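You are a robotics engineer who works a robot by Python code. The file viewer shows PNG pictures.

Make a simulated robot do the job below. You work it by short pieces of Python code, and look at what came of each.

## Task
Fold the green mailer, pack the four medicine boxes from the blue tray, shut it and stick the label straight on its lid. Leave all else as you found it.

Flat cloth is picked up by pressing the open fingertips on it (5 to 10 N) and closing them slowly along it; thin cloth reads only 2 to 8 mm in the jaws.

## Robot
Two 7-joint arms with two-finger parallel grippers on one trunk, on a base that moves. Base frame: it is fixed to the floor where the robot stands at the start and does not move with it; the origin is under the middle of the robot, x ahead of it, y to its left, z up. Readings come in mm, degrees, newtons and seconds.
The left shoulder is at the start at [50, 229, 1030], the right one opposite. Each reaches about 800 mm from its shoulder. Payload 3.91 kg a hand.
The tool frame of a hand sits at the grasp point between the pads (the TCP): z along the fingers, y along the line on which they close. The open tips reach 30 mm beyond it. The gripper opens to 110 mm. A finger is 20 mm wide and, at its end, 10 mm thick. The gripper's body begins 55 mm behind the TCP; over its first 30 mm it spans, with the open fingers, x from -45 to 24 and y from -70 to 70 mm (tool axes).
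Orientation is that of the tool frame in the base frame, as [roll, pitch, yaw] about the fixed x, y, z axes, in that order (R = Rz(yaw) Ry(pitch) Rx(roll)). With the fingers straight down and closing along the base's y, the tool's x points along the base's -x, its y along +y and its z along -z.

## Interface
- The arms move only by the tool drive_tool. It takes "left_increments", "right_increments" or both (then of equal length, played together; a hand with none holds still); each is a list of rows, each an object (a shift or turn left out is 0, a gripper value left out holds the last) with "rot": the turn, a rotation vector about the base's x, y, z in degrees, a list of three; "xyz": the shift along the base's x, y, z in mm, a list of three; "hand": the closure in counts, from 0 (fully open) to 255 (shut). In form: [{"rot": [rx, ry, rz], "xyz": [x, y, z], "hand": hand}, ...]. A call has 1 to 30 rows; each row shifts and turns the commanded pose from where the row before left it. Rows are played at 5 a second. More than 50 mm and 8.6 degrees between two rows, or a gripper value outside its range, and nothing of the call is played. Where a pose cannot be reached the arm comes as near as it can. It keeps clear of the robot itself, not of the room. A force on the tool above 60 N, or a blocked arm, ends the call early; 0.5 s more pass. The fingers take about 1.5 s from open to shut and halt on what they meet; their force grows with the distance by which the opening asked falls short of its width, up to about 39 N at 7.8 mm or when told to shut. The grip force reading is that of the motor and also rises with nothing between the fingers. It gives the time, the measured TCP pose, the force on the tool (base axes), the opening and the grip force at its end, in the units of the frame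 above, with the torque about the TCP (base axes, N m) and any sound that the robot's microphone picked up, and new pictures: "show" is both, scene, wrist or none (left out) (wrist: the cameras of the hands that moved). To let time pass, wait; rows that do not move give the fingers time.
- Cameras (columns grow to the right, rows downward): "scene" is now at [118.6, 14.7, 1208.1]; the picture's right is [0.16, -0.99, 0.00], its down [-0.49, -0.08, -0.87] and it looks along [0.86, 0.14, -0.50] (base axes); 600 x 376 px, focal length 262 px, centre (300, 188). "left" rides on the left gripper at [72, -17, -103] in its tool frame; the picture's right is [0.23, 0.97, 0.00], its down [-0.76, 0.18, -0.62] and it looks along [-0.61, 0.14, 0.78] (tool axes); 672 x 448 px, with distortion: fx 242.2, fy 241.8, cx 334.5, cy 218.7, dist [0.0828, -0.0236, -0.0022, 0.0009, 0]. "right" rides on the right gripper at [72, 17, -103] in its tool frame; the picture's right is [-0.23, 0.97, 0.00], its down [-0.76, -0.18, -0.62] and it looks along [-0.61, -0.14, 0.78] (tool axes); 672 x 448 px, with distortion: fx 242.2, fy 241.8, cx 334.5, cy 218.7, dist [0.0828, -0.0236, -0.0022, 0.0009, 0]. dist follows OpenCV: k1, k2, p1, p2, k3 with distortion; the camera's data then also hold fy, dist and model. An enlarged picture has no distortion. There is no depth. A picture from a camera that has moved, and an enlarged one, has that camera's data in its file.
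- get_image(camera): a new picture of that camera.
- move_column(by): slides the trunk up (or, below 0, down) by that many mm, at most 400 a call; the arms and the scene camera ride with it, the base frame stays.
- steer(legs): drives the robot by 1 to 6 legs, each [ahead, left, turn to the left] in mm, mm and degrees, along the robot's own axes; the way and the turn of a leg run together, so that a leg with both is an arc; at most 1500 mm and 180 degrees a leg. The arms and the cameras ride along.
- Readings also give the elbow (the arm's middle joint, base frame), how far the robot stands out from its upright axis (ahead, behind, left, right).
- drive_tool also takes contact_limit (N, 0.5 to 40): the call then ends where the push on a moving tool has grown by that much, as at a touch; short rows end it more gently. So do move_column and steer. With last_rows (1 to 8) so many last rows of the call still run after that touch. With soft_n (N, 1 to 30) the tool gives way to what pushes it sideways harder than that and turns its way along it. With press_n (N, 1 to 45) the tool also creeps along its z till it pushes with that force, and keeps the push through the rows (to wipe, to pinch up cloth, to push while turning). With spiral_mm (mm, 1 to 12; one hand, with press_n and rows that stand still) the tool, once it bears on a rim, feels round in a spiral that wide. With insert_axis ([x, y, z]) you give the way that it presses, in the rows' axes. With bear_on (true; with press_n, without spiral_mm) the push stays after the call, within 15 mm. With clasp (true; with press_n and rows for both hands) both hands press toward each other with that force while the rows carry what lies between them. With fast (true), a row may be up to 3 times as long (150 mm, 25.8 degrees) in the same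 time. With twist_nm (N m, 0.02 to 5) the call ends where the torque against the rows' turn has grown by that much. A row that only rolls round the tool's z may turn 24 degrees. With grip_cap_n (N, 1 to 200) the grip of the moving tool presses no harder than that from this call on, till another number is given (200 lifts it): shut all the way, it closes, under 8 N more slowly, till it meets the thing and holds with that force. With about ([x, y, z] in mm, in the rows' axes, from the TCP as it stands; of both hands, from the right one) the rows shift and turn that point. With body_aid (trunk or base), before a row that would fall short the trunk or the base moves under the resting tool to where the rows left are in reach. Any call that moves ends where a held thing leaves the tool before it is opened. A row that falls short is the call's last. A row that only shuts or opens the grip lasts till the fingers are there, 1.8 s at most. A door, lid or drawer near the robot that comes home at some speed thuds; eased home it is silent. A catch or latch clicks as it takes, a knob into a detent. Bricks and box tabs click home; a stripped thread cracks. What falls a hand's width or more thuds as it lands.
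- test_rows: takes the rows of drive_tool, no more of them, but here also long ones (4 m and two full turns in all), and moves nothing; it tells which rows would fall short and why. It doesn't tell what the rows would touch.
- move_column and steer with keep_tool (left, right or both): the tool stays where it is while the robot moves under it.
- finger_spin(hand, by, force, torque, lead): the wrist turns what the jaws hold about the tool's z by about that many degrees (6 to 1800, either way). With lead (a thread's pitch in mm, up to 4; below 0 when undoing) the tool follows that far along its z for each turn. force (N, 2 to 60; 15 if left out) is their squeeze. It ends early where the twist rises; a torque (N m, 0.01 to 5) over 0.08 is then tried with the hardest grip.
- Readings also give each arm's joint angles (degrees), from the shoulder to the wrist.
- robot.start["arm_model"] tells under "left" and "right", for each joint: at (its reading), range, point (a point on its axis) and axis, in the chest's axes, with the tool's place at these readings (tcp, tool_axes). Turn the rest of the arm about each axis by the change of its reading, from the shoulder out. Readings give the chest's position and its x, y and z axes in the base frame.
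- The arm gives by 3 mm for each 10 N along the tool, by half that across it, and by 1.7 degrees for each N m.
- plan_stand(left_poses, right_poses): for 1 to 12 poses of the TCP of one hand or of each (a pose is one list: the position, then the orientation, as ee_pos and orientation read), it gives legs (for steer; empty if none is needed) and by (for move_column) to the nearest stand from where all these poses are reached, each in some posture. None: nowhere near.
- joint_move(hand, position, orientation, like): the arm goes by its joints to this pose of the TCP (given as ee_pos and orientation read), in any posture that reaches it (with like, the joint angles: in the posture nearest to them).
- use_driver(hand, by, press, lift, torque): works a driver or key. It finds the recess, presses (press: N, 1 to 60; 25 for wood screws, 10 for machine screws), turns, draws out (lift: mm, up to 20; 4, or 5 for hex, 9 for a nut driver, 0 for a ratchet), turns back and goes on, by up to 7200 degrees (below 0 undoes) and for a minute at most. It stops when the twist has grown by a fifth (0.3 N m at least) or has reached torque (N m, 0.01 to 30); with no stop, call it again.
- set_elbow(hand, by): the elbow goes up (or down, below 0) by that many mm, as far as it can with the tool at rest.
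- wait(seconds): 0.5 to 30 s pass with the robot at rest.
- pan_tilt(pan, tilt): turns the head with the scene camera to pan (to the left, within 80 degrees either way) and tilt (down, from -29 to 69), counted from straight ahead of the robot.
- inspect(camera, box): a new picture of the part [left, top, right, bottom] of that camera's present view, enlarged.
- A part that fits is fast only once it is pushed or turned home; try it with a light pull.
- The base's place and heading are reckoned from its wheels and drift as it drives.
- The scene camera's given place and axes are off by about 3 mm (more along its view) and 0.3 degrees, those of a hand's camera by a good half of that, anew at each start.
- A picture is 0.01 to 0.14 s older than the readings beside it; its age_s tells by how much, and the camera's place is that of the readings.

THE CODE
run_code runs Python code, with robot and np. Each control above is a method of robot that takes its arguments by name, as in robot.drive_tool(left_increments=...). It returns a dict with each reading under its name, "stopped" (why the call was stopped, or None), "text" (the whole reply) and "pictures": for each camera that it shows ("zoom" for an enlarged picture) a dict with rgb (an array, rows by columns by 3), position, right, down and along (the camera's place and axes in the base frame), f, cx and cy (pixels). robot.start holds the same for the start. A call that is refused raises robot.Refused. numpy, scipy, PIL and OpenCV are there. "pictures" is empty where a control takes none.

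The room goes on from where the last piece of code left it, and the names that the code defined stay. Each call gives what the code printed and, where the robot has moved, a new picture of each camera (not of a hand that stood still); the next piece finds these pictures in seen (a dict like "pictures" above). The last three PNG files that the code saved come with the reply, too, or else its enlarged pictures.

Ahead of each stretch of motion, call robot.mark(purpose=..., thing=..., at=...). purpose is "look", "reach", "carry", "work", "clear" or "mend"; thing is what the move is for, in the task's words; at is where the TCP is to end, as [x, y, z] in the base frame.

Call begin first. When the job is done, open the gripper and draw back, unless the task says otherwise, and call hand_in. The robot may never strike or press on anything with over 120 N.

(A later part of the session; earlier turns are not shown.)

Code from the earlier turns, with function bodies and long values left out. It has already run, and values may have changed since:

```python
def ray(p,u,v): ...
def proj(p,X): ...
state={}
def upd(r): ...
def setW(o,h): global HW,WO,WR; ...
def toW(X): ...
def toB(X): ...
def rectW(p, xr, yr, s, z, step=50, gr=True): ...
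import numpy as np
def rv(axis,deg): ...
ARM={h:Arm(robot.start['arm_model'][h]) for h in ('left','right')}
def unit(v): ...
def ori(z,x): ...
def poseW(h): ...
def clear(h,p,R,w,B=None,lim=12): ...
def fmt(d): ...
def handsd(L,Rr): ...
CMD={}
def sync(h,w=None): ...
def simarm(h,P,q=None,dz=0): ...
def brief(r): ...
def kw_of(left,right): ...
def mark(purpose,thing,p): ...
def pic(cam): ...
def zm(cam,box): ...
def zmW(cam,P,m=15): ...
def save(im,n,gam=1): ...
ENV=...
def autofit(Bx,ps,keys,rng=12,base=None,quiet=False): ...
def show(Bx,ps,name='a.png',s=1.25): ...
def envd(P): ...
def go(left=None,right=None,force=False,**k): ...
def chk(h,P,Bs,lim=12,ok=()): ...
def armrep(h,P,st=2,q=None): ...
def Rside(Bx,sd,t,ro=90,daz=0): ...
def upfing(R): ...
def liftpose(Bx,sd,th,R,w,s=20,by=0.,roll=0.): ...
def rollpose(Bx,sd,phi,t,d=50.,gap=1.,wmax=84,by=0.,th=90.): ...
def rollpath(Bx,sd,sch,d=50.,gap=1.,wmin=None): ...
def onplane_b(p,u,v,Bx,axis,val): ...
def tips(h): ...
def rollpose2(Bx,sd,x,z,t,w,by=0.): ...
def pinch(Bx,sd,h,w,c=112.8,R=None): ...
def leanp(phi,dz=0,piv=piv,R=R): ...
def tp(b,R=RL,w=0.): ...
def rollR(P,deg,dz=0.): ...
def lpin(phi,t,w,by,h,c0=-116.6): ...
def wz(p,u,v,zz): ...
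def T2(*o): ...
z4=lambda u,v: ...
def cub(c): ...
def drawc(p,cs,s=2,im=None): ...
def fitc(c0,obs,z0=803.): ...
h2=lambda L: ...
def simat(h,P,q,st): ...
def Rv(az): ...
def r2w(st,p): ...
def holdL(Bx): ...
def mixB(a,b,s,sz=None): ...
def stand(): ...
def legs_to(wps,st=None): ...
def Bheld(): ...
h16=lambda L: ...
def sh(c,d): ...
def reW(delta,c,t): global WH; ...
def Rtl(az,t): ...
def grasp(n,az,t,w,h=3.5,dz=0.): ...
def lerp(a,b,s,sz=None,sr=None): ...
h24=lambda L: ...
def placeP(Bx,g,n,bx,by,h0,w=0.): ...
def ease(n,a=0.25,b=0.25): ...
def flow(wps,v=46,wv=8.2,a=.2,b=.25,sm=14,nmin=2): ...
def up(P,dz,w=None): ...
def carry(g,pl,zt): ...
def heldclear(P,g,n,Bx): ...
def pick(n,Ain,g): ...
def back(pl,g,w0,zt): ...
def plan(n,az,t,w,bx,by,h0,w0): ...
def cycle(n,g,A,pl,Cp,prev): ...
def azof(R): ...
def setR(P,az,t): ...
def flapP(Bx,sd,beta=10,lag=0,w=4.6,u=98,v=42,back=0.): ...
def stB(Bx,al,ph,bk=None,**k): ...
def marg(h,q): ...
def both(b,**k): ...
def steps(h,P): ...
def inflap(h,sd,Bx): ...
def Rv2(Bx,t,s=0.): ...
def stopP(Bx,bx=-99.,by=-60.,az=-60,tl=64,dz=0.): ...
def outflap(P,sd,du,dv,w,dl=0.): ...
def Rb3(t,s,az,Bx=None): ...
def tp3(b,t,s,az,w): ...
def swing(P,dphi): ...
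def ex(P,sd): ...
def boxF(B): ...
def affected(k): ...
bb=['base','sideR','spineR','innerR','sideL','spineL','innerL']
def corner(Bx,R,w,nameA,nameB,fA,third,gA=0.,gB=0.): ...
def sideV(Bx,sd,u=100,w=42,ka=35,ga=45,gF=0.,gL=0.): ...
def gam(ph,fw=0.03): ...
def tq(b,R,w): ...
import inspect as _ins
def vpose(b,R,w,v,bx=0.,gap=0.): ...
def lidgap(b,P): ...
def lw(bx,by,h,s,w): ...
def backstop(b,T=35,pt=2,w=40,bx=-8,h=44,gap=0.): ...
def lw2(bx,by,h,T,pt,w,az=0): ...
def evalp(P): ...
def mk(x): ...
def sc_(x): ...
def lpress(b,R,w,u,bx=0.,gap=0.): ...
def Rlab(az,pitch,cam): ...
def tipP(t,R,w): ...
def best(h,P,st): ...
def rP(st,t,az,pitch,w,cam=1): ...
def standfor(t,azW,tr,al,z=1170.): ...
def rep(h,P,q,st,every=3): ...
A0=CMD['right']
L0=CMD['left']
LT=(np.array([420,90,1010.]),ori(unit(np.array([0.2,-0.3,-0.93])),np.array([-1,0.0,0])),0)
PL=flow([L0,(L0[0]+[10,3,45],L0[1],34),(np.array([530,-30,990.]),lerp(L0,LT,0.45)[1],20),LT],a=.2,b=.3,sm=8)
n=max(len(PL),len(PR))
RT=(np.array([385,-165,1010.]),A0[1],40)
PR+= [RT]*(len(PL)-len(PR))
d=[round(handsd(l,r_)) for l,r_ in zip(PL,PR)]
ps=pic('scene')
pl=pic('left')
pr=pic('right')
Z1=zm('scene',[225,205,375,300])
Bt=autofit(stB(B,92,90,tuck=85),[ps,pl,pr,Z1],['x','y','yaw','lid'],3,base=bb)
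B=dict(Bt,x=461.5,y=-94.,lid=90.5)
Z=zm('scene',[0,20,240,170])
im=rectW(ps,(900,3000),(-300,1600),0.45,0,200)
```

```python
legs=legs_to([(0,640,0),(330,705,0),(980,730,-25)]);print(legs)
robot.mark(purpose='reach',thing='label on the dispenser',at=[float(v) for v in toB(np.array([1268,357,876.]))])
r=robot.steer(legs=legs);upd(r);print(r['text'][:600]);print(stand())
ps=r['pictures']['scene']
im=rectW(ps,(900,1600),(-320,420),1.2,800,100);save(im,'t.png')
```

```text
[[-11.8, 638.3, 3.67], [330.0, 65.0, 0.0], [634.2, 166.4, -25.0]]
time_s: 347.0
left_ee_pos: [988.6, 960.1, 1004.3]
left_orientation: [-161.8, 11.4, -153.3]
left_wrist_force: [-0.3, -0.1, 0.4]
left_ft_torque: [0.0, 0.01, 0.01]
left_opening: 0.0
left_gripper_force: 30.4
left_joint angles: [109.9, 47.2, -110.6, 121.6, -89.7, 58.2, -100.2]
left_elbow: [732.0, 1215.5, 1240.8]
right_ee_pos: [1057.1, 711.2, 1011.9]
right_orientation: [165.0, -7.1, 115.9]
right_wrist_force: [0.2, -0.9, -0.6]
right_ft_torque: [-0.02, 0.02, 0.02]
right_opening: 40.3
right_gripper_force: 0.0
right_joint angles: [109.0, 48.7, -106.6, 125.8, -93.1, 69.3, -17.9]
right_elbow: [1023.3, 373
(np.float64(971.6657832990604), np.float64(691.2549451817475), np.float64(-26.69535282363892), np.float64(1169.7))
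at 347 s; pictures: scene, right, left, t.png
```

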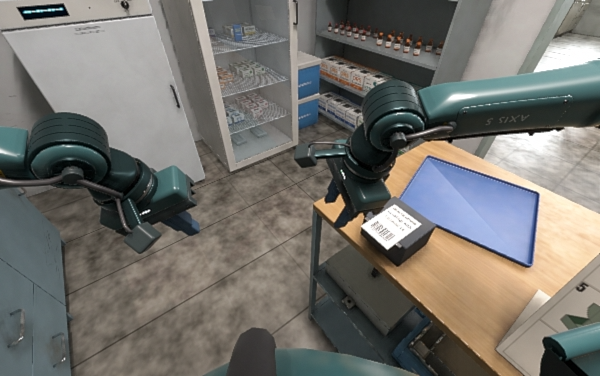

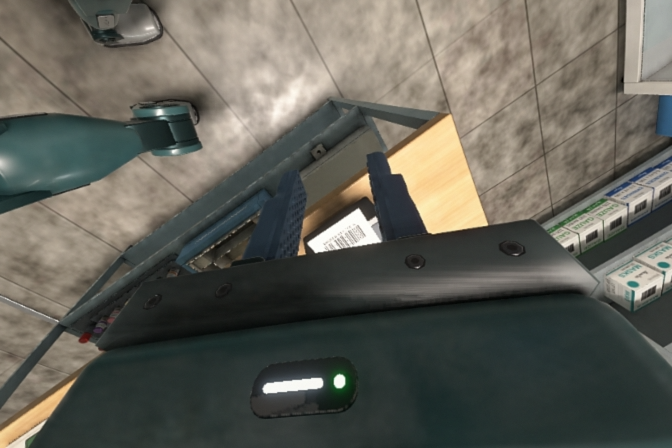

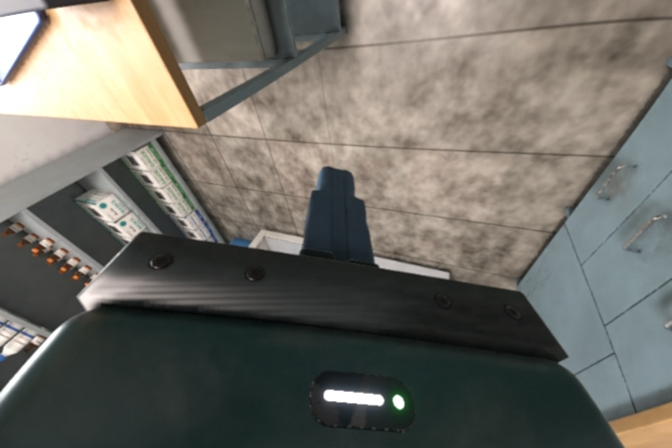

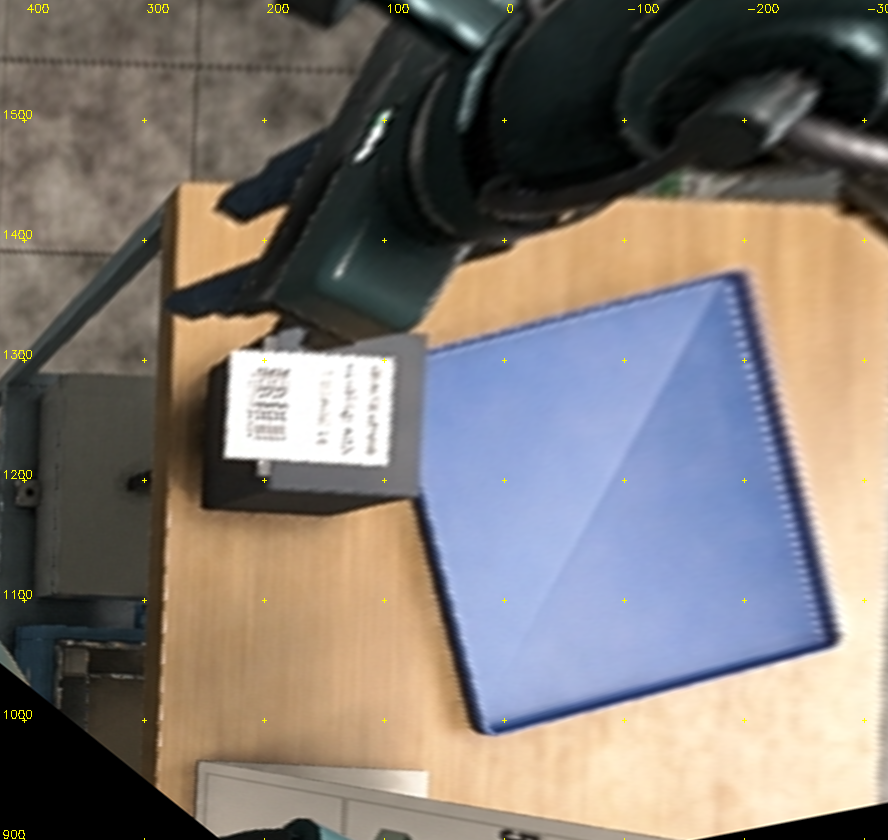

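```python
# where the true frame lies in the present one: true corner (1475,322) is seen at (1449,272), true X axis is seen turned by -2.05 deg
c=np.array([1475,322.]);reW(-2.05,c,np.array([1449,272.])-c)
print(stand())
im=rectW(ps,(900,1600),(-320,420),1.2,800,100);save(im,'t.png')
Z1=zm('scene',[350,190,450,270]);save(Z1['rgb'],'z1.png',0.8)
Z2=zm('right',[280,170,410,270]);save(Z2['rgb'],'z2.png',0.8)
```

```text
W [ 424.7 -493.6] 43.95
(np.float64(982.9738544870894), np.float64(723.911601754114), np.float64(-24.64535282363892), np.float64(1169.7))
at 347 s; pictures: t.png, z1.png, z2.png
```

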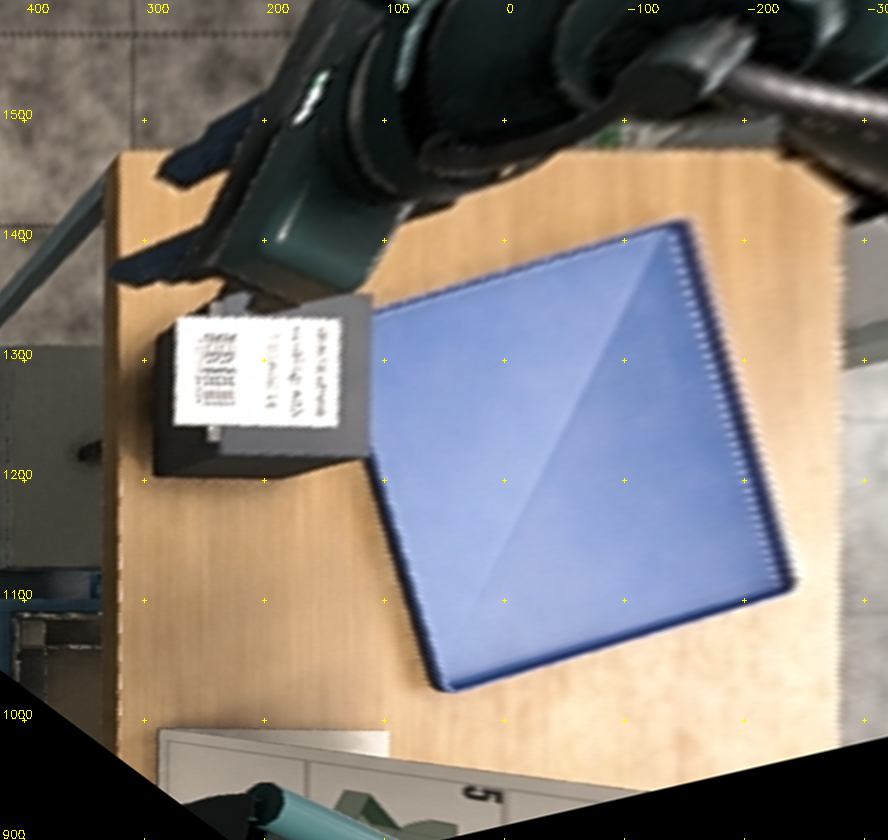

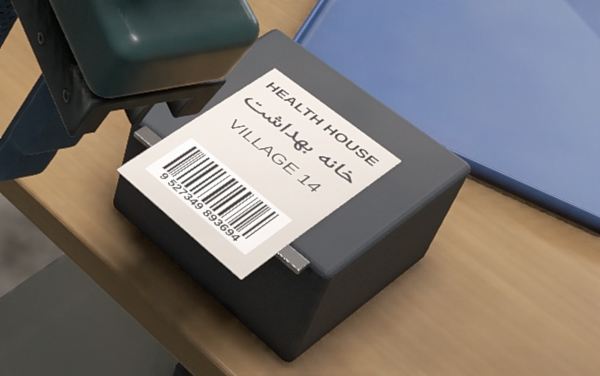

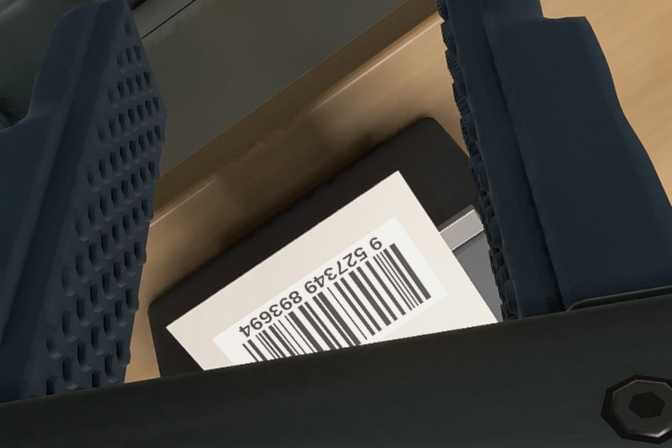

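```python
a=T2((Z1,117,170),(Z2,399,170));b=T2((Z1,241,280),(Z2,166,327));print(a,b)
zl=(np.array(a[0] if isinstance(a,tuple) else a)[2]+np.array(b[0] if isinstance(b,tuple) else b)[2])/2
for z_ in (zl,872,874):
    print(z_,[wz(Z1,*p,z_).round(1) for p in [(117,170),(241,280),(402,160),(274,68)]])
print('bar',[wz(Z1,*p,zl-0.5).round(1) for p in [(134,134),(142,127),(299,272),(309,262)]])
print('body top',[wz(Z1,*p,zl-1).round(1) for p in [(328,280),(472,168),(275,28)]],'foot',[wz(Z1,*p,800).round(1) for p in [(288,362),(113,203),(424,256)]])
Zc=zm('scene',[490,250,600,376]);save(Zc['rgb'],'z1.png',0.8)
```

```text
(array([1303. ,  332.3,  873.6]), array([0.4, 0.4])) (array([1226.5,  334.3,  874.3]), array([0.3, 0.3]))
873.95 [array([1302.8,  332.1,  874. ]), array([1226.6,  333.7,  874. ]), array([1225.5,  217.6,  874. ]), array([1302. ,  217.3,  874. ])]
872 [array([1303.8,  330.7,  872. ]), array([1227.3,  332.3,  872. ]), array([1226.1,  215.7,  872. ]), array([1302.9,  215.4,  872. ])]
874 [array([1302.8,  332.1,  874. ]), array([1226.6,  333.7,  874. ]), array([1225.5,  217.6,  874. ]), array([1301.9,  217.4,  874. ])]
bar [array([1314. ,  308.4,  873.4]), array([1314.8,  301.9,  873.4]), array([1214.3,  309.3,  873.4]), array([1215. ,  301.4,  873.4])]
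body top [array([1204.1,  302.1,  873. ]), array([1202.9,  194. ,  873. ]), array([1321.4,  191.8,  873. ])] foot [array([1206.1,  299.2,  800. ]), array([1324. ,  297.1,  800. ]), array([1203.6,  192.5,  800. ])]
at 347 s; pictures: z1.png
```

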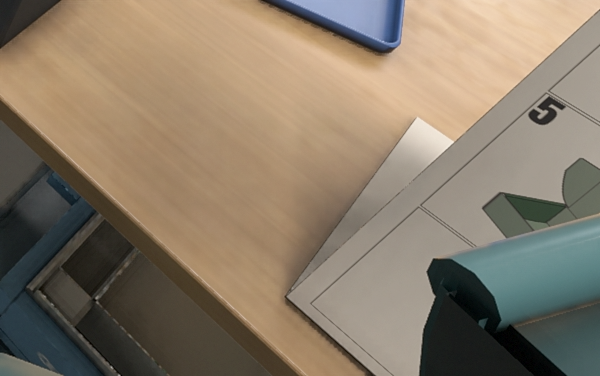

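```python
st0=stand();A0=CMD['right'];q0=np.array(state['right_joint angles'],float)
for al,tr,pt in [(20,(580,-80),3),(30,(570,-60),3),(30,(620,-60),3),(45,(540,0),3),(45,(590,-20),3),(0,(640,-200),3),(10,(640,-150),3)]:
    G=rP(st0,(tr[0],tr[1],874),al,pt,16);Pre=(G[0]-G[1][:,2]*50+[0,0,5],G[1],30)
    P=flow([A0,Pre,G])
    t=robot.test_rows(**kw_of(None,P))['text']
    sm=simarm('right',P);print(al,tr,len(P),np.round(sm[-1][0]),'minmarg',round(min(marg('right',s[0]).min() for s in sm)),standfor((1264.5,315),-90.7,tr,al),t[:260].replace('\n',' | '))
```

```text
Traceback (most recent call last):
  File "code207", line 5, in <module>
    t=robot.test_rows(**kw_of(None,P))['text']
      ~~~~~~~~~~~~~~~^^^^^^^^^^^^^^^^^
Refused: the rows must be a list of 1 to 30 entries
at 347 s; pictures: none, as the robot has not moved
```

```python
sync('right',40);sync('left',0)
st0=stand();A0=CMD['right'];print(A0[0],CMD['left'][0])
for al,tr,pt in [(20,(580,-80),3),(30,(570,-60),3),(30,(620,-60),3),(45,(540,0),3),(45,(590,-20),3),(0,(640,-200),3),(10,(640,-150),3)]:
    G=rP(st0,(tr[0],tr[1],874),al,pt,16);Pre=(G[0]-G[1][:,2]*50+[0,0,5],G[1],30)
    P=flow([A0,Pre,G])
    t=robot.test_rows(**kw_of(None,P))['text']
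    sm=simarm('right',P);print(al,tr,len(P),np.round(sm[-1][0]),'minmarg',round(min(marg('right',s[0]).min() for s in sm)),standfor((1264.5,315),-90.7,tr,al),t[:300].replace('\n',' | '))
```

```text
[1291.4  428.5 1011.9] [1414.9  655.2 1004.3]
20 (580, -80) 12 [   1.   -8.   -6.   96. -133.   19. -144.] minmarg 0 (1544, 829, -110.7, 1170.0) right hand would fall short: row 6, 7, 8, 9, 10 (row 6: joint 5 at its end (1 is at the shoulder); short by 6.0 mm and 3.0 degrees; another posture of the arm reaches the last pose; with body_aid the robot looks for a place from which the rows are in reach)
30 (570, -60) 13 [   9.   17.  -29.   96. -154.    8.  -97.] minmarg 0 (1607, 774, -120.7, 1170.0) every row is in reach
30 (620, -60) 13 [  19.   18.  -34.   85. -154.    5.  -91.] minmarg 0 (1633, 817, -120.7, 1170.0) every row is in reach
45 (540, 0) 13 [  22.   28.  -50.   94. -152.    1.  -84.] minmarg 1 (1651, 692, -135.7, 1170.0) every row is in reach
45 (590, -20) 13 [  33.   30.  -59.   84. -151.   -6.  -75.] minmarg 1 (1701, 713, -135.7, 1170.0) every row is in reach
0 (640, -200) 13 [  95.   10. -147.   91. -164.   78.   72.] minmarg 0 (1472, 953, -90.7, 1170.0) right hand would fall short: row 7, 8, 9, 10, 11 (row 7: joint 5 at its end (1 is at the shoulder); short by 15.0 mm and 6.0 degrees; another posture of the arm reaches the last pose; with body_aid the robot looks for a place from which the rows are in reach)
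10 (640, -150) 12 [  10.  -14.    8.   87. -131.   19. -153.] minmarg 0 (1531, 916, -100.7, 1170.0) right hand would fall short: row 6, 7, 8, 9, 10 (row 6: joint 5 at its end (1 is at the shoulder); short by 6.0 mm and 2.0 degrees; another posture of the arm reaches the last pose; with body_aid the robot looks for a place from which the rows are in reach)
at 347 s; pictures: scene
```

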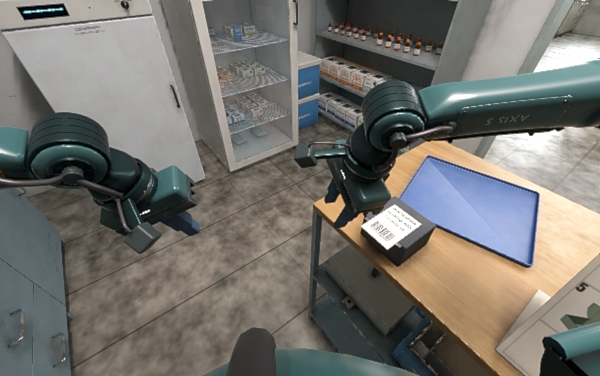

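```python
a_=ARM['right'];print([m for m in dir(a_) if not m.startswith('_')])
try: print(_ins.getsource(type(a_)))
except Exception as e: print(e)
q,ep,er,J=simat('right',[A0],q0,st0)[0];print(J.round(),q)
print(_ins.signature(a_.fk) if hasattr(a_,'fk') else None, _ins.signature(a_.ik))
o=a_.fk(q0);print([np.shape(x) for x in o])
```

```text
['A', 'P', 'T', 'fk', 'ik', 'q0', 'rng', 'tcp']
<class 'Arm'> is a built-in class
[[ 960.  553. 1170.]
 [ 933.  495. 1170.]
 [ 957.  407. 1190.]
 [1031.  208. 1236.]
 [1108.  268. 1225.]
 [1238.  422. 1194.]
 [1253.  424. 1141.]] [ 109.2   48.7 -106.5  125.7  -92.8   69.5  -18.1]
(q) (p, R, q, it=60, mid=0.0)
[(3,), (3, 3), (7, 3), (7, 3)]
at 347 s; pictures: none, as the robot has not moved
```

```python
def manifold(h,P,z=1170.,n=60,seed=0):
    "P in the robot frame"
    rg=np.random.default_rng(seed);a=ARM[h];o=[]
    for i in range(n):
        q=a.rng[:,0]+(0.15+0.7*rg.random(7))*(a.rng[:,1]-a.rng[:,0])
        for k in range(2): q,ep,er,J=a.ik(P[0]-[0,0,z],P[1],q)
        if ep<0.5 and er<0.5 and marg(h,q).min()>8: o.append((q,J[3]+[0,0,z]))
    return sorted(o,key=lambda t:(t[0][5]>0,t[1][2]))
for nm,tr,al,pt,z in [('pick',(580,-90),20,3,874),('place',(520,-90),30,20,888)]:
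    for cam in (1,-1):
        print(nm,cam);last=None
        for q,e in manifold('right',tipP((*tr,z),Rlab(al,pt,cam),0),n=45):
            if last is None or np.abs(q-last).max()>14: print('   ',q.round().astype(int),e.round(),round(marg('right',q).min()));last=q
```

```text
pick 1
    [  2   2 -13  97  32 -13  60] [  82. -234.  861.] 25
    [  1 -12  -1  97  52 -23  26] [  73. -165.  867.] 11
    [  6  12 -23  97 -10 -11 113] [  98. -284.  868.] 35
    [  1 -14   2  97  54 -25  23] [  74. -153.  870.] 9
    [  7  16 -28  97 -26 -12 133] [ 107. -303.  874.] 39
    [ 13  24 -38  97 -47 -18 163] [ 130. -341.  892.] 9
    [  48   39  -89   97  -53  -46 -155] [ 238. -408.  999.] 17
    [  62   37 -108   97  -49  -55 -146] [ 274. -402. 1042.] 26
    [  81   27 -137   97  -39  -69 -129] [ 328. -356. 1113.] 10
    [   3    4  -15   97 -155   12 -110] [  85. -245.  862.] 9
    [   1  -13    1   97 -127   24 -156] [  73. -157.  869.] 10
    [ 17  28 -45  97 128  23  -5] [ 147. -361.  906.] 36
    [ 30  35 -64  97 125  34  11] [ 188. -394.  945.] 39
    [ 45  39 -85  97 127  44  23] [ 231. -408.  991.] 37
pick -1
    [   1   -7   -5   97   49  -20 -146] [  75. -188.  863.] 16
    [  5   9 -21  97   2 -11 -82] [  93. -272.  865.] 32
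    [   1  -12    0   97   53  -23 -154] [  73. -164.  867.] 11
    [  5  12 -23  97  -9 -11 -68] [  98. -283.  868.] 35
    [   1  -13    1   97   53  -24 -156] [  73. -159.  868.] 10
    [  8  16 -29  97 -30 -13 -42] [ 109. -308.  875.] 39
    [ 19  29 -48  97 -53 -24  -2] [ 152. -367.  911.] 47
    [ 29  35 -63  97 -55 -33  11] [ 186. -393.  944.] 47
    [ 40  38 -79  97 -54 -42  20] [ 219. -406.  978.] 47
    [  61   37 -107   97  -49  -55   34] [ 273. -402. 1040.] 40
    [  80   28 -134   97  -40  -68   49] [ 322. -364. 1106.] 13
    [   2    2  -13   97 -148   13   61] [  82. -235.  861.] 16
    [   1   -8   -4   97 -130   20   33] [  74. -184.  864.] 15
    [  53   39  -95   97  128   49 -152] [ 251. -408. 1014.] 20
place 1
    [ -2 -10   0 116  30 -55  50] [  58. -173.  865.] 13
    [ 14  36 -38 116  10 -35 119] [ 126. -400.  922.] 28
    [ 37  49 -69 116  -9 -35 158] [ 187. -449.  999.] 14
    [  80   46 -121  116  -27  -45 -157] [ 272. -440. 1120.] 15
    [  -2   -4   -4  116 -150   52 -123] [  59. -204.  860.] 14
    [   1   13  -16  116 -154   43 -102] [  74. -293.  867.] 10
    [  -2  -13    2  116 -150   56 -133] [  58. -157.  868.] 10
place -1
    [  -2   -1   -6  116   29  -50 -119] [  60. -222.  860.] 22
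    [  -2  -15    3  116   30  -57 -135] [  58. -150.  870.] 8
    [  9  30 -32 116  15 -36 -72] [ 111. -377.  904.] 28
    [ 16  38 -42 116   7 -34 -55] [ 135. -410.  932.] 28
    [ 26  45 -55 116  -2 -34 -38] [ 162. -435.  966.] 28
    [ 46  50 -79 116 -14 -36 -12] [ 205. -455. 1023.] 28
    [  63   50 -100  116  -22  -40    6] [ 239. -455. 1071.] 28
    [  78   47 -118  116  -26  -44   21] [ 268. -443. 1114.] 28
    [  92   39 -137  116  -29  -51   37] [ 301. -412. 1166.] 10
    [  -2   -1   -6  116 -151   50   60] [  60. -221.  860.] 13
    [   0   11  -14  116 -154   44   75] [  71. -282.  865.] 10
    [  -2  -15    3  116 -150   57   45] [  58. -151.  869.] 8
    [  80   46 -120  116  153   45 -157] [ 272. -441. 1120.] 11
at 347 s; pictures: none, as the robot has not moved
```

```python
ENV['disp']=((1203,190,800),(1324,309,873));ENV['label']=((1225,217,872),(1303,334,875))
stP=(1500,830,-103,1170.)
def fkW(h,q,st):
    p,R,J,_=ARM[h].fk(np.array(q,float));C=rv([0,0,1],st[2]);c=np.array([st[0],st[1],st[3]]);return C@p+c,C@R,J@C.T+c
ql=np.array(state['left_joint angles'],float);pL,RL,JL=fkW('left',ql,stP)
Pre=tipP((1264.7,375,878),Rlab(-90.7,3,-1),40)
qP=simat('right',[Pre]*3,[55,38,-100,105,-45,-55,30],stP)[-1][0];print(qP.round())
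for s in np.linspace(0,1,11):
    p,R,J=fkW('right',q0+(qP-q0)*s,stP);print(round(s,1),p.round(),round(handsd((pL,RL,0),(p,R,40))),fmt(clear('right',p,R,40,None,60)))
```

```text
[  50.   46. -103.  114.  -51.  -69.   24.]
0.0 [1273.  469. 1010.] 124 
0.1 [1320.  470.  990.] 109 
0.2 [1361.  470.  982.] 103 
0.3 [1392.  464.  982.] 98 
0.4 [1411.  452.  985.] 74 
0.5 [1416.  435.  987.] 58 
0.6 [1407.  415.  983.] 59 
0.7 [1384.  398.  970.] 79 
0.8 [1351.  388.  947.] 119 
0.9 [1310.  389.  916.] 164 f+:label=26 f+:disp=50
1.0 [1265.  405.  880.] 201 f+:label=44 f-:label=46
at 347 s; pictures: none, as the robot has not moved
```

```python
legs=legs_to([(1500,825,-103)]);print(legs)
# the arc's course
st=stand();l=legs[0]
for s in np.linspace(0,1,6):
    th=np.radians(l[2]*s)+1e-9;d=np.array([[np.sin(th),-(1-np.cos(th))],[1-np.cos(th),np.sin(th)]])/th@np.array(l[:2])*s
    p=rv([0,0,1],st[2])[:2,:2]@d+st[:2];print(p.round(),round(st[2]+l[2]*s))
```

```text
[[148.7, 550.5, -78.35]]
[983. 724.] -25
[1067.  801.] -40
[1168.  852.] -56
[1280.  874.] -72
[1393.  864.] -87
[1500.  825.] -103
at 347 s; pictures: none, as the robot has not moved
```

```python
legs=legs_to([(1250,765,-62),(1500,820,-103)]);print(legs)
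r=robot.steer(legs=legs);upd(r);print(r['stopped'],[k for k in r if 'stop' in k]);print(stand());sync('right',40);sync('left',0)
ps=r['pictures']['scene']
im=rectW(ps,(900,1600),(-320,420),1.2,800,100);save(im,'t.png')
Z1=zmW('scene',np.array([[1203,190,873],[1324,190,873],[1203,335,874],[1324,335,874],[1203,300,800],[1324,300,800.]]),8);save(Z1['rgb'],'z1.png',0.8)
```

```text
[[169.0, 216.9, -37.35], [-22.4, 260.6, -41.0]]
None ['stopped', 'stops so far']
(np.float64(1496.057559888912), np.float64(816.9801853424323), np.float64(-104.49861629638976), np.float64(1169.9))
at 352 s; pictures: scene, right, left, t.png, z1.png
```

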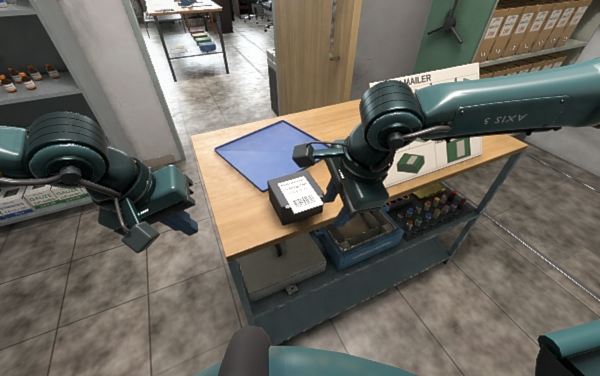

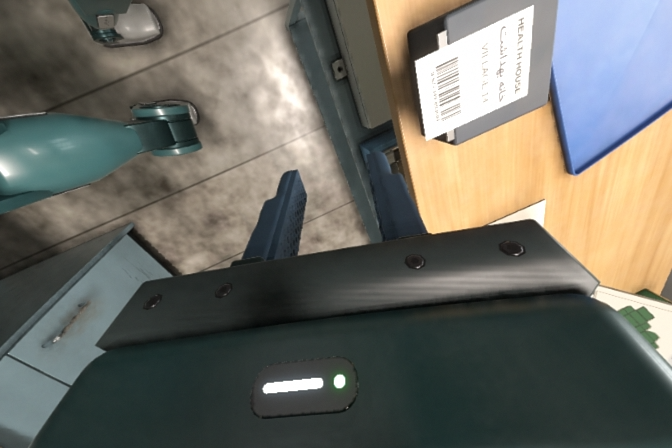

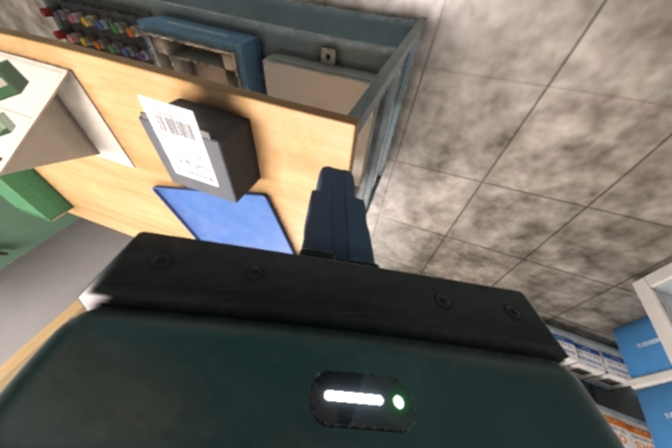

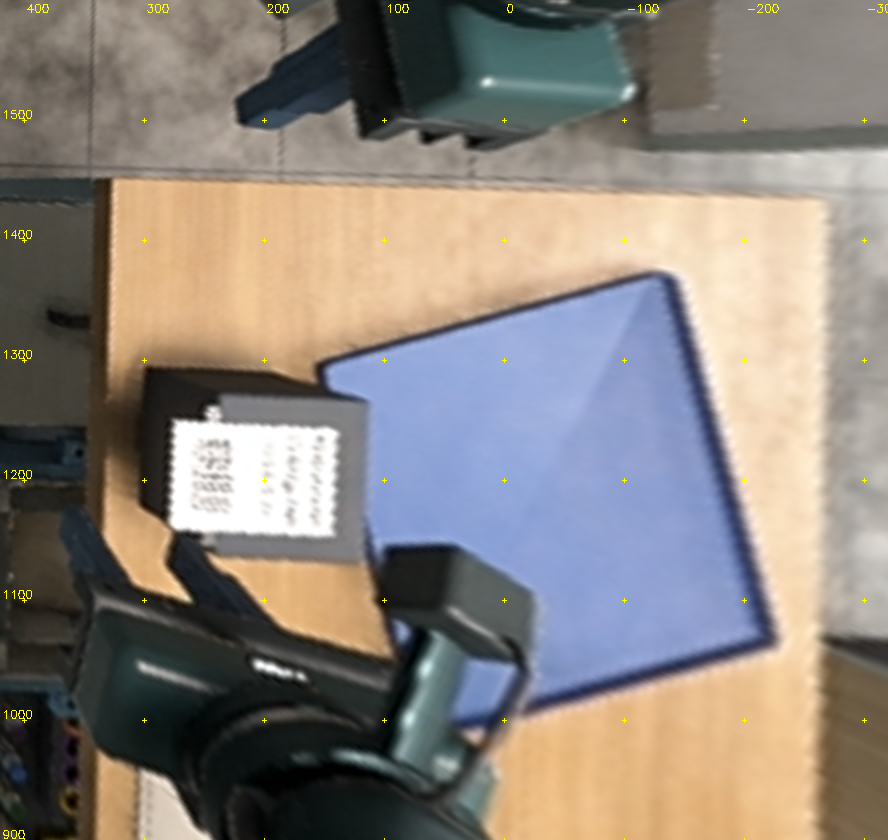

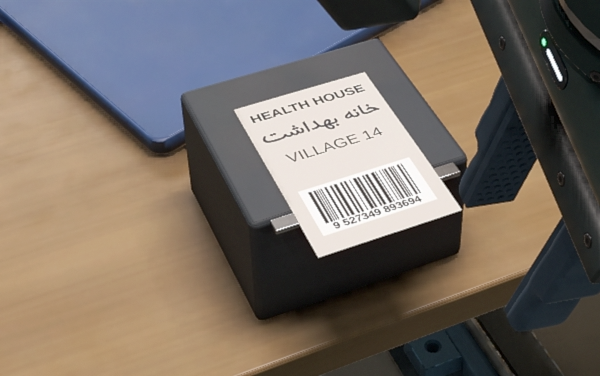

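```python
c=np.array([1475,322.]);reW(-1.6,c,np.array([1452,329.])-c);print(stand())
Z2=zm('right',[395,0,555,150]);Z3=zm('left',[115,85,275,205]);Zc=zm('scene',[385,115,495,190])
save(np.hstack([Z2['rgb'],Z3['rgb']]),'z2.png',0.9);save(Zc['rgb'],'zc.png',0.9)
```

```text
W [ 368.6 -480.6] 42.35
(np.float64(1505.4151760695615), np.float64(811.0200884778228), np.float64(-102.89861629638975), np.float64(1169.9000000000003))
at 352 s; pictures: z2.png, zc.png
```

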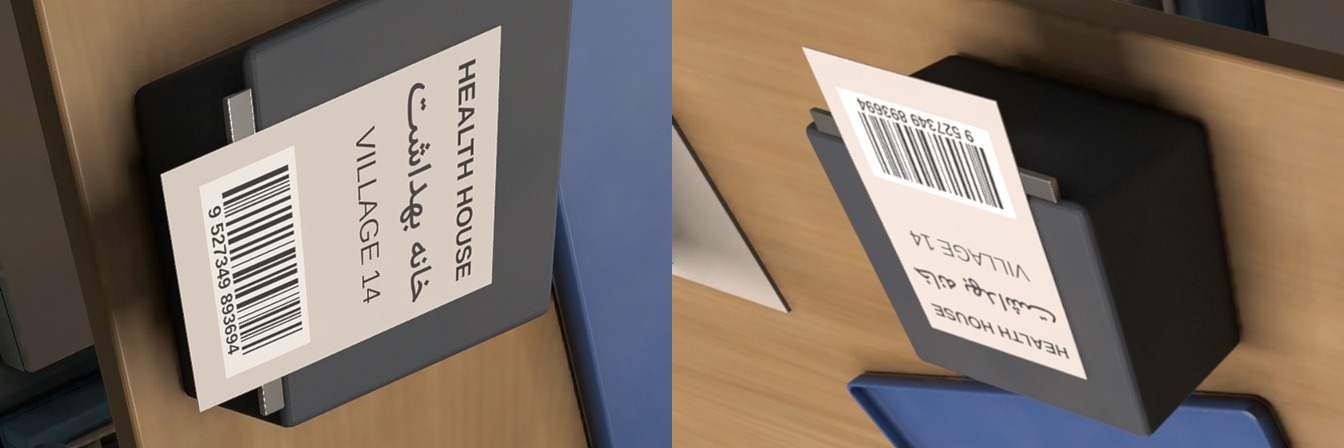

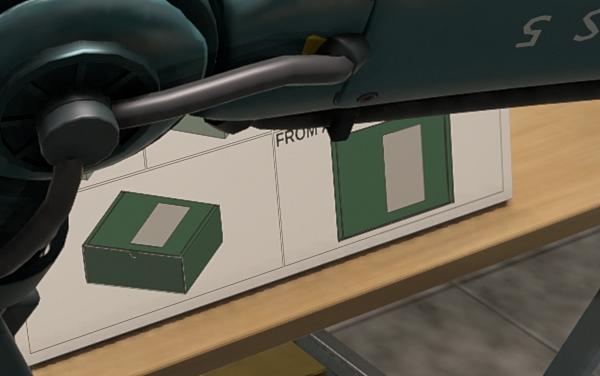

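```python
obs={'TL':((234,109),(500,26),(414,379)),'TR':((365,71),(491,283),(259,327)),'BR':((462,209),(199,412),(131,47)),'BL':((317,258),(161,174),(324,101))}
LC={}
for k,(a,b,c) in obs.items():
    e=T2((Z1,*a),(Z2,*b),(Z3,*c));LC[k]=e[0];print(k,e,T2((Z2,*b),(Z3,*c))[0],T2((Z1,*a),(Z2,*b))[0])
print('bar',T2((Z1,277,229),(Z2,226,97),(Z3,382,182)),T2((Z1,271,220),(Z2,250,90),(Z3,386,200)))
ax=(LC['TL']+LC['TR']-LC['BL']-LC['BR'])/2;print(np.linalg.norm(ax),np.degrees(np.arctan2(ax[1],ax[0])),(LC['BL']+LC['BR'])/2,np.linalg.norm(LC['BL']-LC['BR']))
ex_=(LC['TL']+LC['BL']-LC['TR']-LC['BR'])/2;print(np.degrees(np.arctan2(ex_[1],ex_[0])))
```

```text
TL (array([1306.9,  213.4,  879.1]), array([2. , 0.8, 1.3])) [1306.1  213.5  878. ] [1306.2  209.6  876.3]
TR (array([1232.5,  215.5,  880.4]), array([1.8, 0.5, 1.3])) [1231.8  215.6  879.3] [1239.1  229.4  894.8]
BR (array([1234.1,  327.9,  879.3]), array([1.6, 0.3, 1.7])) [1233.1  327.8  877.6] [1236.6  330.9  885.3]
BL (array([1309. ,  326.4,  878.3]), array([1.7, 1. , 1.7])) [1307.8  326.2  876.7] [1308.7  324.8  877.5]
bar (array([1319.6,  301. ,  876.6]), array([2.1, 0.5, 1.8])) (array([1319.1,  293.9,  876.6]), array([2. , 0.7, 2. ]))
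112.7191864768372 -90.94044075369528 [1271.5  327.1  878.8] 74.92169245285382
-1.381278265998888
at 352 s; pictures: none, as the robot has not moved
```

```python
ENV['disp']=((1208,186,800),(1330,303,877));ENV['label']=((1232,212,874),(1309,329,879))
st0=stand();q0=np.array(state['right_joint angles'],float);pL,RL=poseW('left')
RG=Rlab(-91.1,1.5,-1)
Pre=tipP((1272,368,880),RG,40);G=tipP((1271,309,877),RG,20)
qG=simat('right',[G]*3,[50,39,-92,100,-49,-47,26],st0)[-1][0]
qP=simat('right',[Pre]*3,qG,st0)[-1][0];print(qP.round(),qG.round())
for s in np.linspace(0,1,21)[::1]:
    p,R,J=fkW('right',q0+(qP-q0)*s,st0)
    if s>0.7 or round(s*20)%2==0: print(round(s,2),p.round(),round(handsd((pL,RL,0),(p,R,40))),fmt(clear('right',p,R,40,None,50)))
from scipy.spatial.transform import Rotation as Rot
def basepose(P): return [float(v) for v in toB(P[0])],[float(v) for v in Rot.from_matrix(WR@P[1]).as_euler('xyz',degrees=True)]
print(basepose(Pre),basepose((poseW('right')+(0,))),state['right_orientation'])
```

```text
[ 41.  47. -94. 115. -56. -67.  20.] [ 45.  42. -92. 105. -52. -61.  22.]
0.0 [1279.  450. 1010.] 124 
0.1 [1328.  452.  990.] 108 
0.2 [1370.  452.  981.] 102 
0.3 [1402.  447.  982.] 95 
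0.4 [1421.  437.  986.] 73 
0.5 [1426.  421.  989.] 58 
0.6 [1417.  403.  986.] 59 
0.7 [1394.  387.  973.] 78 
0.75 [1378.  381.  963.] 94 
0.8 [1360.  378.  951.] 116 
0.85 [1340.  377.  936.] 142 f+:label=43
0.9 [1318.  380.  919.] 165 f+:label=22 f+:disp=46
0.95 [1295.  387.  900.] 183 f+:label=27
1.0 [1273.  398.  881.] 204 f+:label=42 f-:label=44
([1040.9663322803024, 670.7944164108205, 880.7853084492364], [-91.50000000000001, 0.0, -138.75000000000003]) ([1010.7000000000003, 713.0000000000005, 1011.3000000000004], [165.0, -7.00000000000001, 35.900000000000006]) [165.0, -7.0, 35.9]
at 352 s; pictures: none, as the robot has not moved
```

```python
Pre=tipP((1272.2,380,886),RG,40)
qP=simat('right',[Pre]*3,[50,46,-102,116,-54,-68,24],st0)[-1][0];print(qP.round())
pos,eul=basepose(Pre)
mark('reach','label',G[0])
r=robot.joint_move(hand='right',position=pos,orientation=eul,like=[float(v) for v in qP]);upd(r);brief(r)
print(poseW('right'),Pre[0]);CMD['right']=Pre
ps=pic('scene');pr=pic('right');pl=pic('left')
LP=np.array(list(LC.values()))
Z1=zmW('scene',LP,14);Z2=zmW('right',LP,30);Z3=zmW('left',LP,20)
save(np.hstack([Z2['rgb'],Z3['rgb']]),'z2.png',0.9);save(Z1['rgb'],'z1.png',0.9)
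```

```text
[  48.   48. -103.  118.  -55.  -72.   22.]
t 355.6 
  left [1526.7  375.  1005.1] err [ 0.5 -0.2 -0.2] 0.0deg F [ 0.4 -0.1 -0.1] w 0.0 g 30.4 q [ 110   47 -111  122  -90   58 -100] el [1881  455 1243]
  right [1273.2  410.7  885.9] err [  -5.4  -38.9 -125.4] 171.3deg F [ 0.5 -0.3  0.2] w 40.3 g 0.0 q [ 43  48 -98 117 -56 -70  21] el [1023  719 1007]
  > stops so far: 2
(array([1273.2,  410.7,  885.9]), array([[-1., -0., -0.],
       [ 0.,  0., -1.],
       [ 0., -1., -0.]])) [1272.8  410.   886.8]
at 356 s; pictures: scene, right, z2.png, z1.png
```

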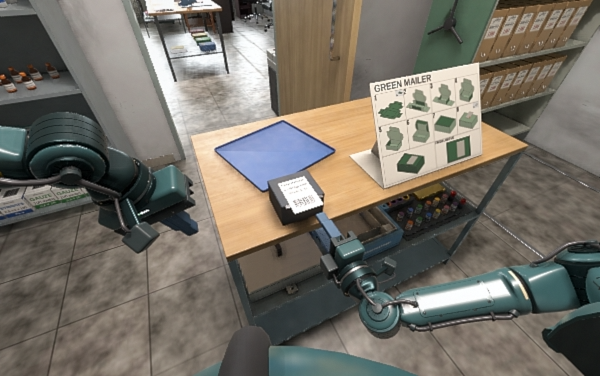

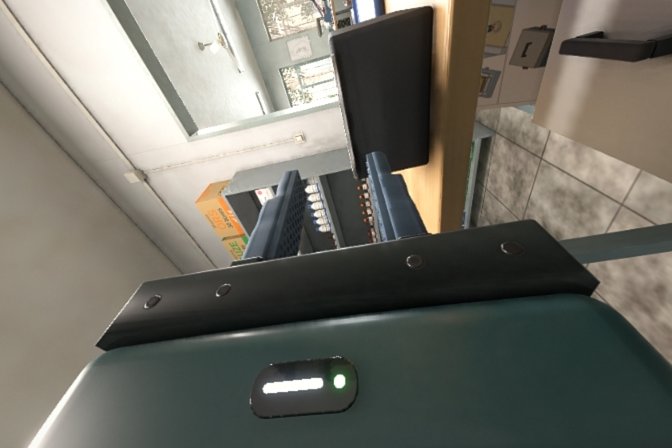

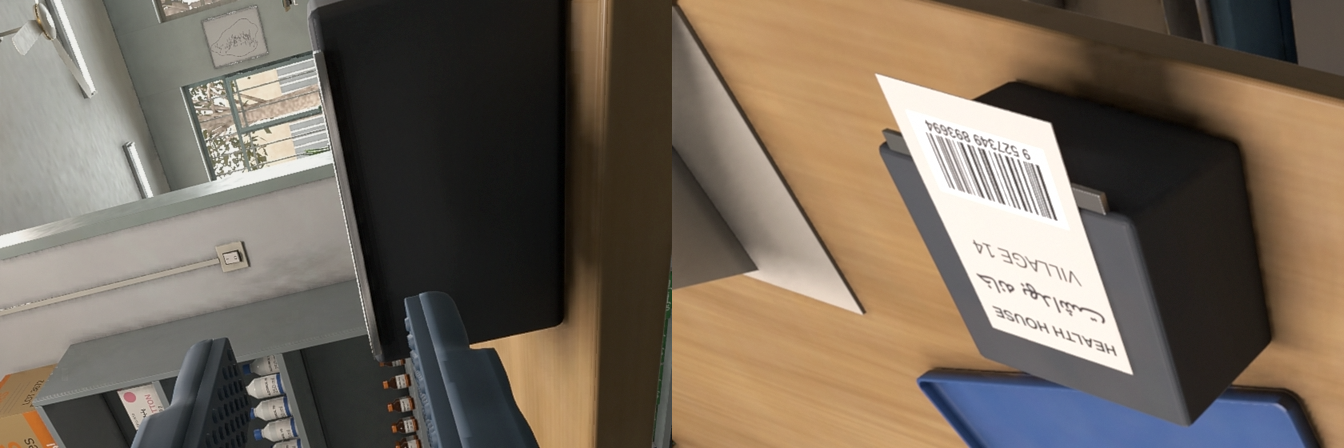

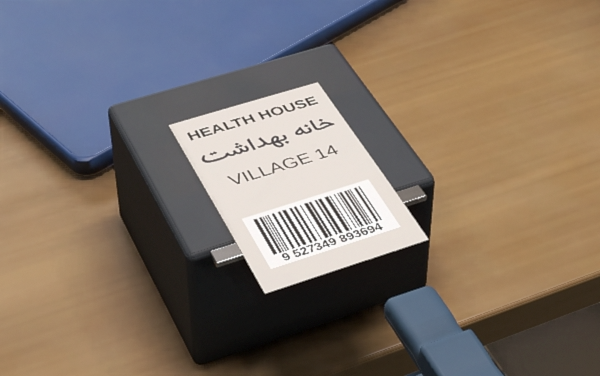

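```python
print('cam',toW(Z2['position']))
Za=zm('right',[310,10,385,110]);Zb=zm('right',[320,100,395,200])
Zc=zm('scene',[365,58,495,192])
save(np.hstack([Za['rgb'],Zb['rgb']]),'z2.png',0.7);save(Zc['rgb'],'zc.png',0.9)
for k,v in LC.items(): print(k,np.round(proj(Za,toB(v)),1),np.round(proj(Zb,toB(v)),1),np.round(proj(Z1,toB(v)),1))
p,R=poseW('right')
for x in (-8,8): print('upper tip',np.round(proj(Z1,toB(p+R@[x,-29,30])),1))
```

```text
cam [1204.6  516.7  873.8]
TL [[321.5 566.2]] [[275.9 156.9]] [[172.  127.4]]
TR [[248.  239.9]] [[ 206.5 -151.1]] [[320.   84.2]]
BR [[258.7 337.8]] [[216.6 -58.7]] [[430.2 241.7]]
BL [[359.6 782.9]] [[311.8 361.5]] [[267.1 296.3]]
upper tip [[392.6 304.7]]
upper tip [[430.6 292. ]]
at 356 s; pictures: z2.png, zc.png
```

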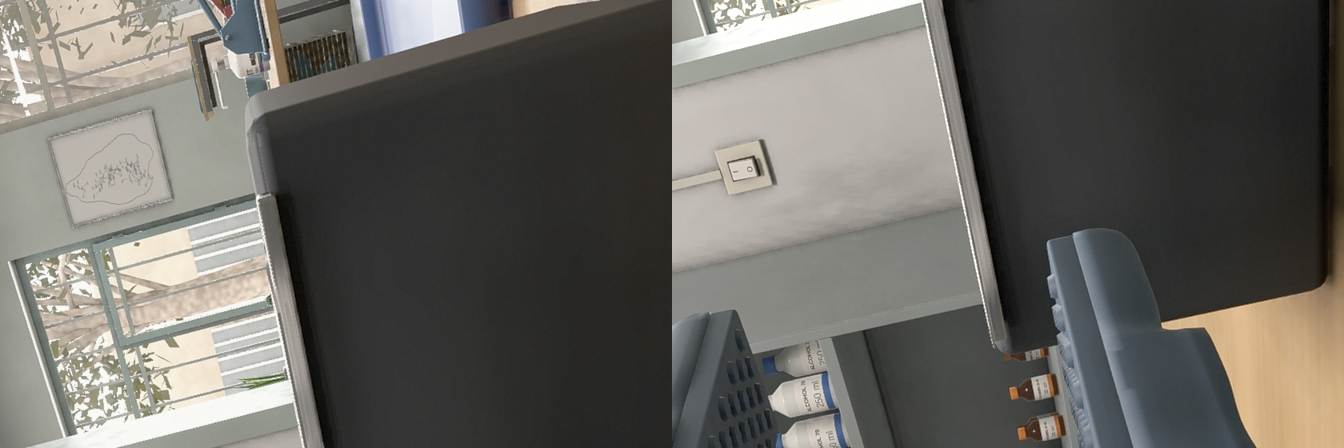

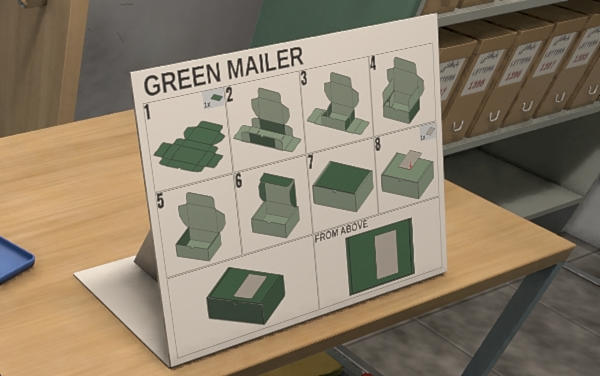

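```python
zl=875.7
for d in (0,3.5):
    C={k:wz(Z1,u+d,v+d,zl) for k,(u,v) in dict(TL=(169,124),TR=(318,82),BR=(429,239),BL=(264,294)).items()}
    ax=(C['TL']+C['TR']-C['BL']-C['BR'])/2;ex_=(C['TL']+C['BL']-C['TR']-C['BR'])/2
    print((C['BL']+C['BR'])/2,np.linalg.norm(ax).round(1),np.linalg.norm(ex_).round(1),np.degrees(np.arctan2(ax[1],ax[0])).round(2),np.degrees(np.arctan2(ex_[1],ex_[0])).round(2),'bar',wz(Z1,217+d,263+d,zl),wz(Z1,426+d,194+d,zl))
C3={k:wz(Z3,u-672,v,zl) for k,(u,v) in dict(TL=(1133,375),TR=(992,327),BR=(875,74),BL=(1053,122)).items()}
ax=(C3['TL']+C3['TR']-C3['BL']-C3['BR'])/2;ex_=(C3['TL']+C3['BL']-C3['TR']-C3['BR'])/2
print((C3['BL']+C3['BR'])/2,np.linalg.norm(ax).round(1),np.linalg.norm(ex_).round(1),np.degrees(np.arctan2(ax[1],ax[0])).round(2),np.degrees(np.arctan2(ex_[1],ex_[0])).round(2))
# bar's near end seen by the right camera
o,d=ray(Za,258,197);o=toW(o);d=WR.T@d
for Y in (300,303,306): print(o+d*(Y-o[1])/d[1])
Zk=zm('scene',[420,120,490,175]);Zk2=zm('scene',[440,98,490,140]);save(np.hstack([Zk['rgb'],Zk2['rgb']]),'zc.png',0.9)
```

```text
[1270.4  322.9  875.7] 115.2 76.3 -91.1 -0.92 bar [1319.6  298.2  875.7] [1220.   298.4  875.7]
[1269.9  325.3  875.7] 114.6 76.1 -91.13 -0.99 bar [1319.1  300.7  875.7] [1219.6  301.   875.7]
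[1269.1  327.4  875.7] 115.6 77.7 -91.84 -0.49
[1219.5  300.   875.7]
[1219.3  303.   875.7]
[1219.1  306.   875.6]
at 356 s; pictures: zc.png
```

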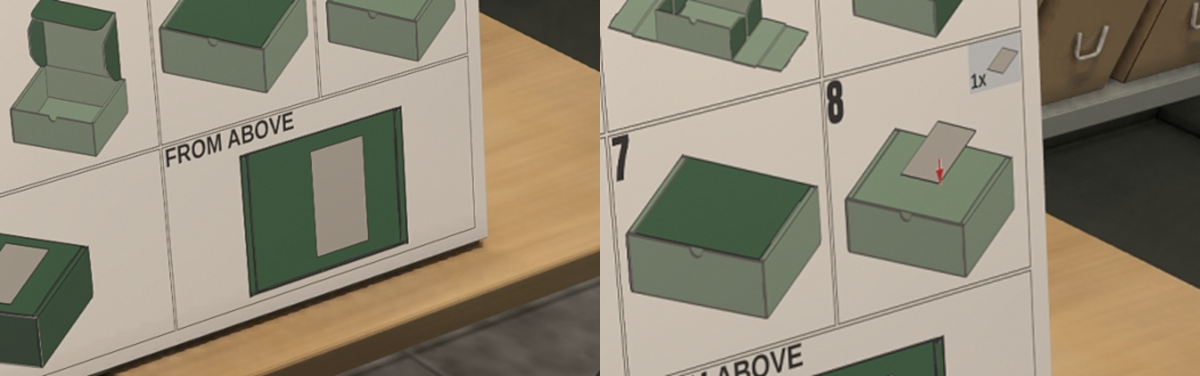

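```python
RG=Rlab(-91.05,0,-1);E=np.array([1269.9,325.3,875.8]);dz_=RG[:,2]
G=tipP(E+dz_*18,RG,14);G0=tipP(E-dz_*8,RG,20)
P=flow([CMD['right'],G0,G],v=22,a=.2,b=.45,sm=4);print(len(P))
mark('reach','label',G[0])
r=go(right=P)
p,R=poseW('right');print(p+R@[0,0,30]-E, Rot.from_matrix(R@RG.T).as_rotvec(degrees=True))
Z1=zmW('scene',LP,14);Za=zm('right',[260,100,400,240]);save(np.hstack([Z1['rgb'],Za['rgb'][:376]]),'z1.png',0.8)
```

```text
5
t 357.3 
  left [1526.6  375.  1005.3] err [ 0.4 -0.3  0. ] 0.0deg F [ 0.2 -0.4 -0.4] w 0.0 g 30.2 q [ 110   47 -110  122  -90   58 -100] el [1881  455 1243]
  right [1270.4  337.2  876.3] err [ 0.3 -0.1  0.5] 0.2deg F [-0.7  0.7 -0.2] w 14.3 g 0.0 q [ 48  41 -96 103 -53 -63  26] el [1047  679 1003]
  > stops so far: 2
[ -0.2 -18.1   0.6] [-0.1  0.  -0.2]
at 357 s; pictures: scene, right, z1.png
```

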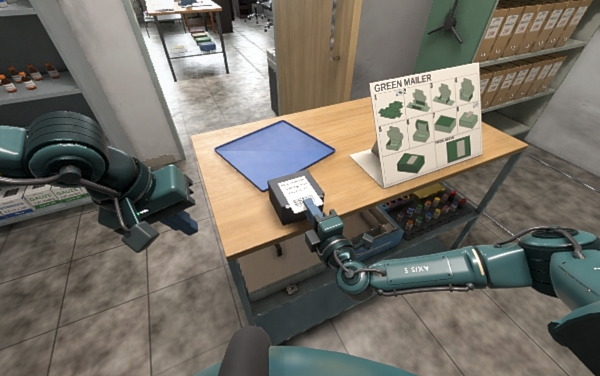

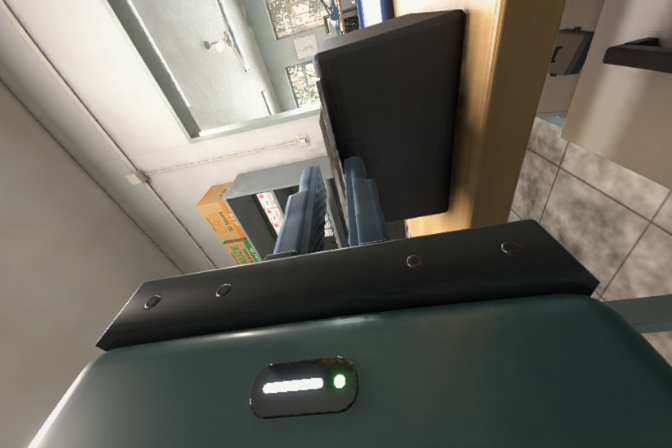

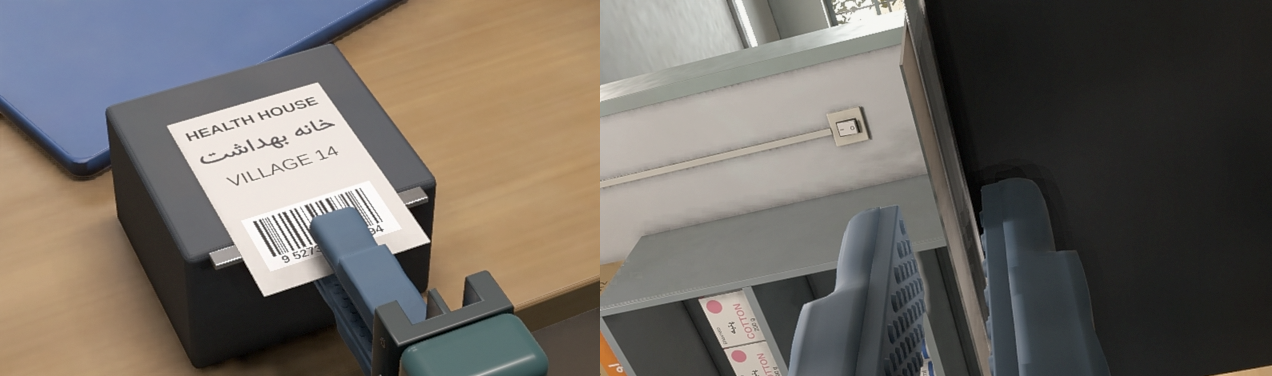

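```python
Gc=(G[0],G[1],0)
mark('reach','label',G[0])
r=go(right=[Gc,Gc],grip_cap_n=20)
Za=zm('right',[260,100,400,240]);Z1=zmW('scene',LP,14);save(np.hstack([Z1['rgb'],Za['rgb'][:376]]),'z1.png',0.8)
```

```text
t 358.2 
  left [1526.7  375.  1005.2] err [ 0.5 -0.2 -0.1] 0.0deg F [ 0.  -0.7 -0.2] w 0.0 g 30.1 q [ 110   47 -110  122  -90   58 -100] el [1881  455 1243]
  right [1270.5  337.2  876.5] err [ 0.4 -0.1  0.7] 0.2deg F [-0.2 -0.1  0.2] w 0.0 g 30.4 q [ 48  41 -96 103 -53 -63  26] el [1047  679 1003]
  > left_mean force: [0.13, -0.12, 0.08]
  > right_mean force: [0.0, 0.1, -0.24]
  > stops so far: 2
at 358 s; pictures: scene, right, z1.png
```

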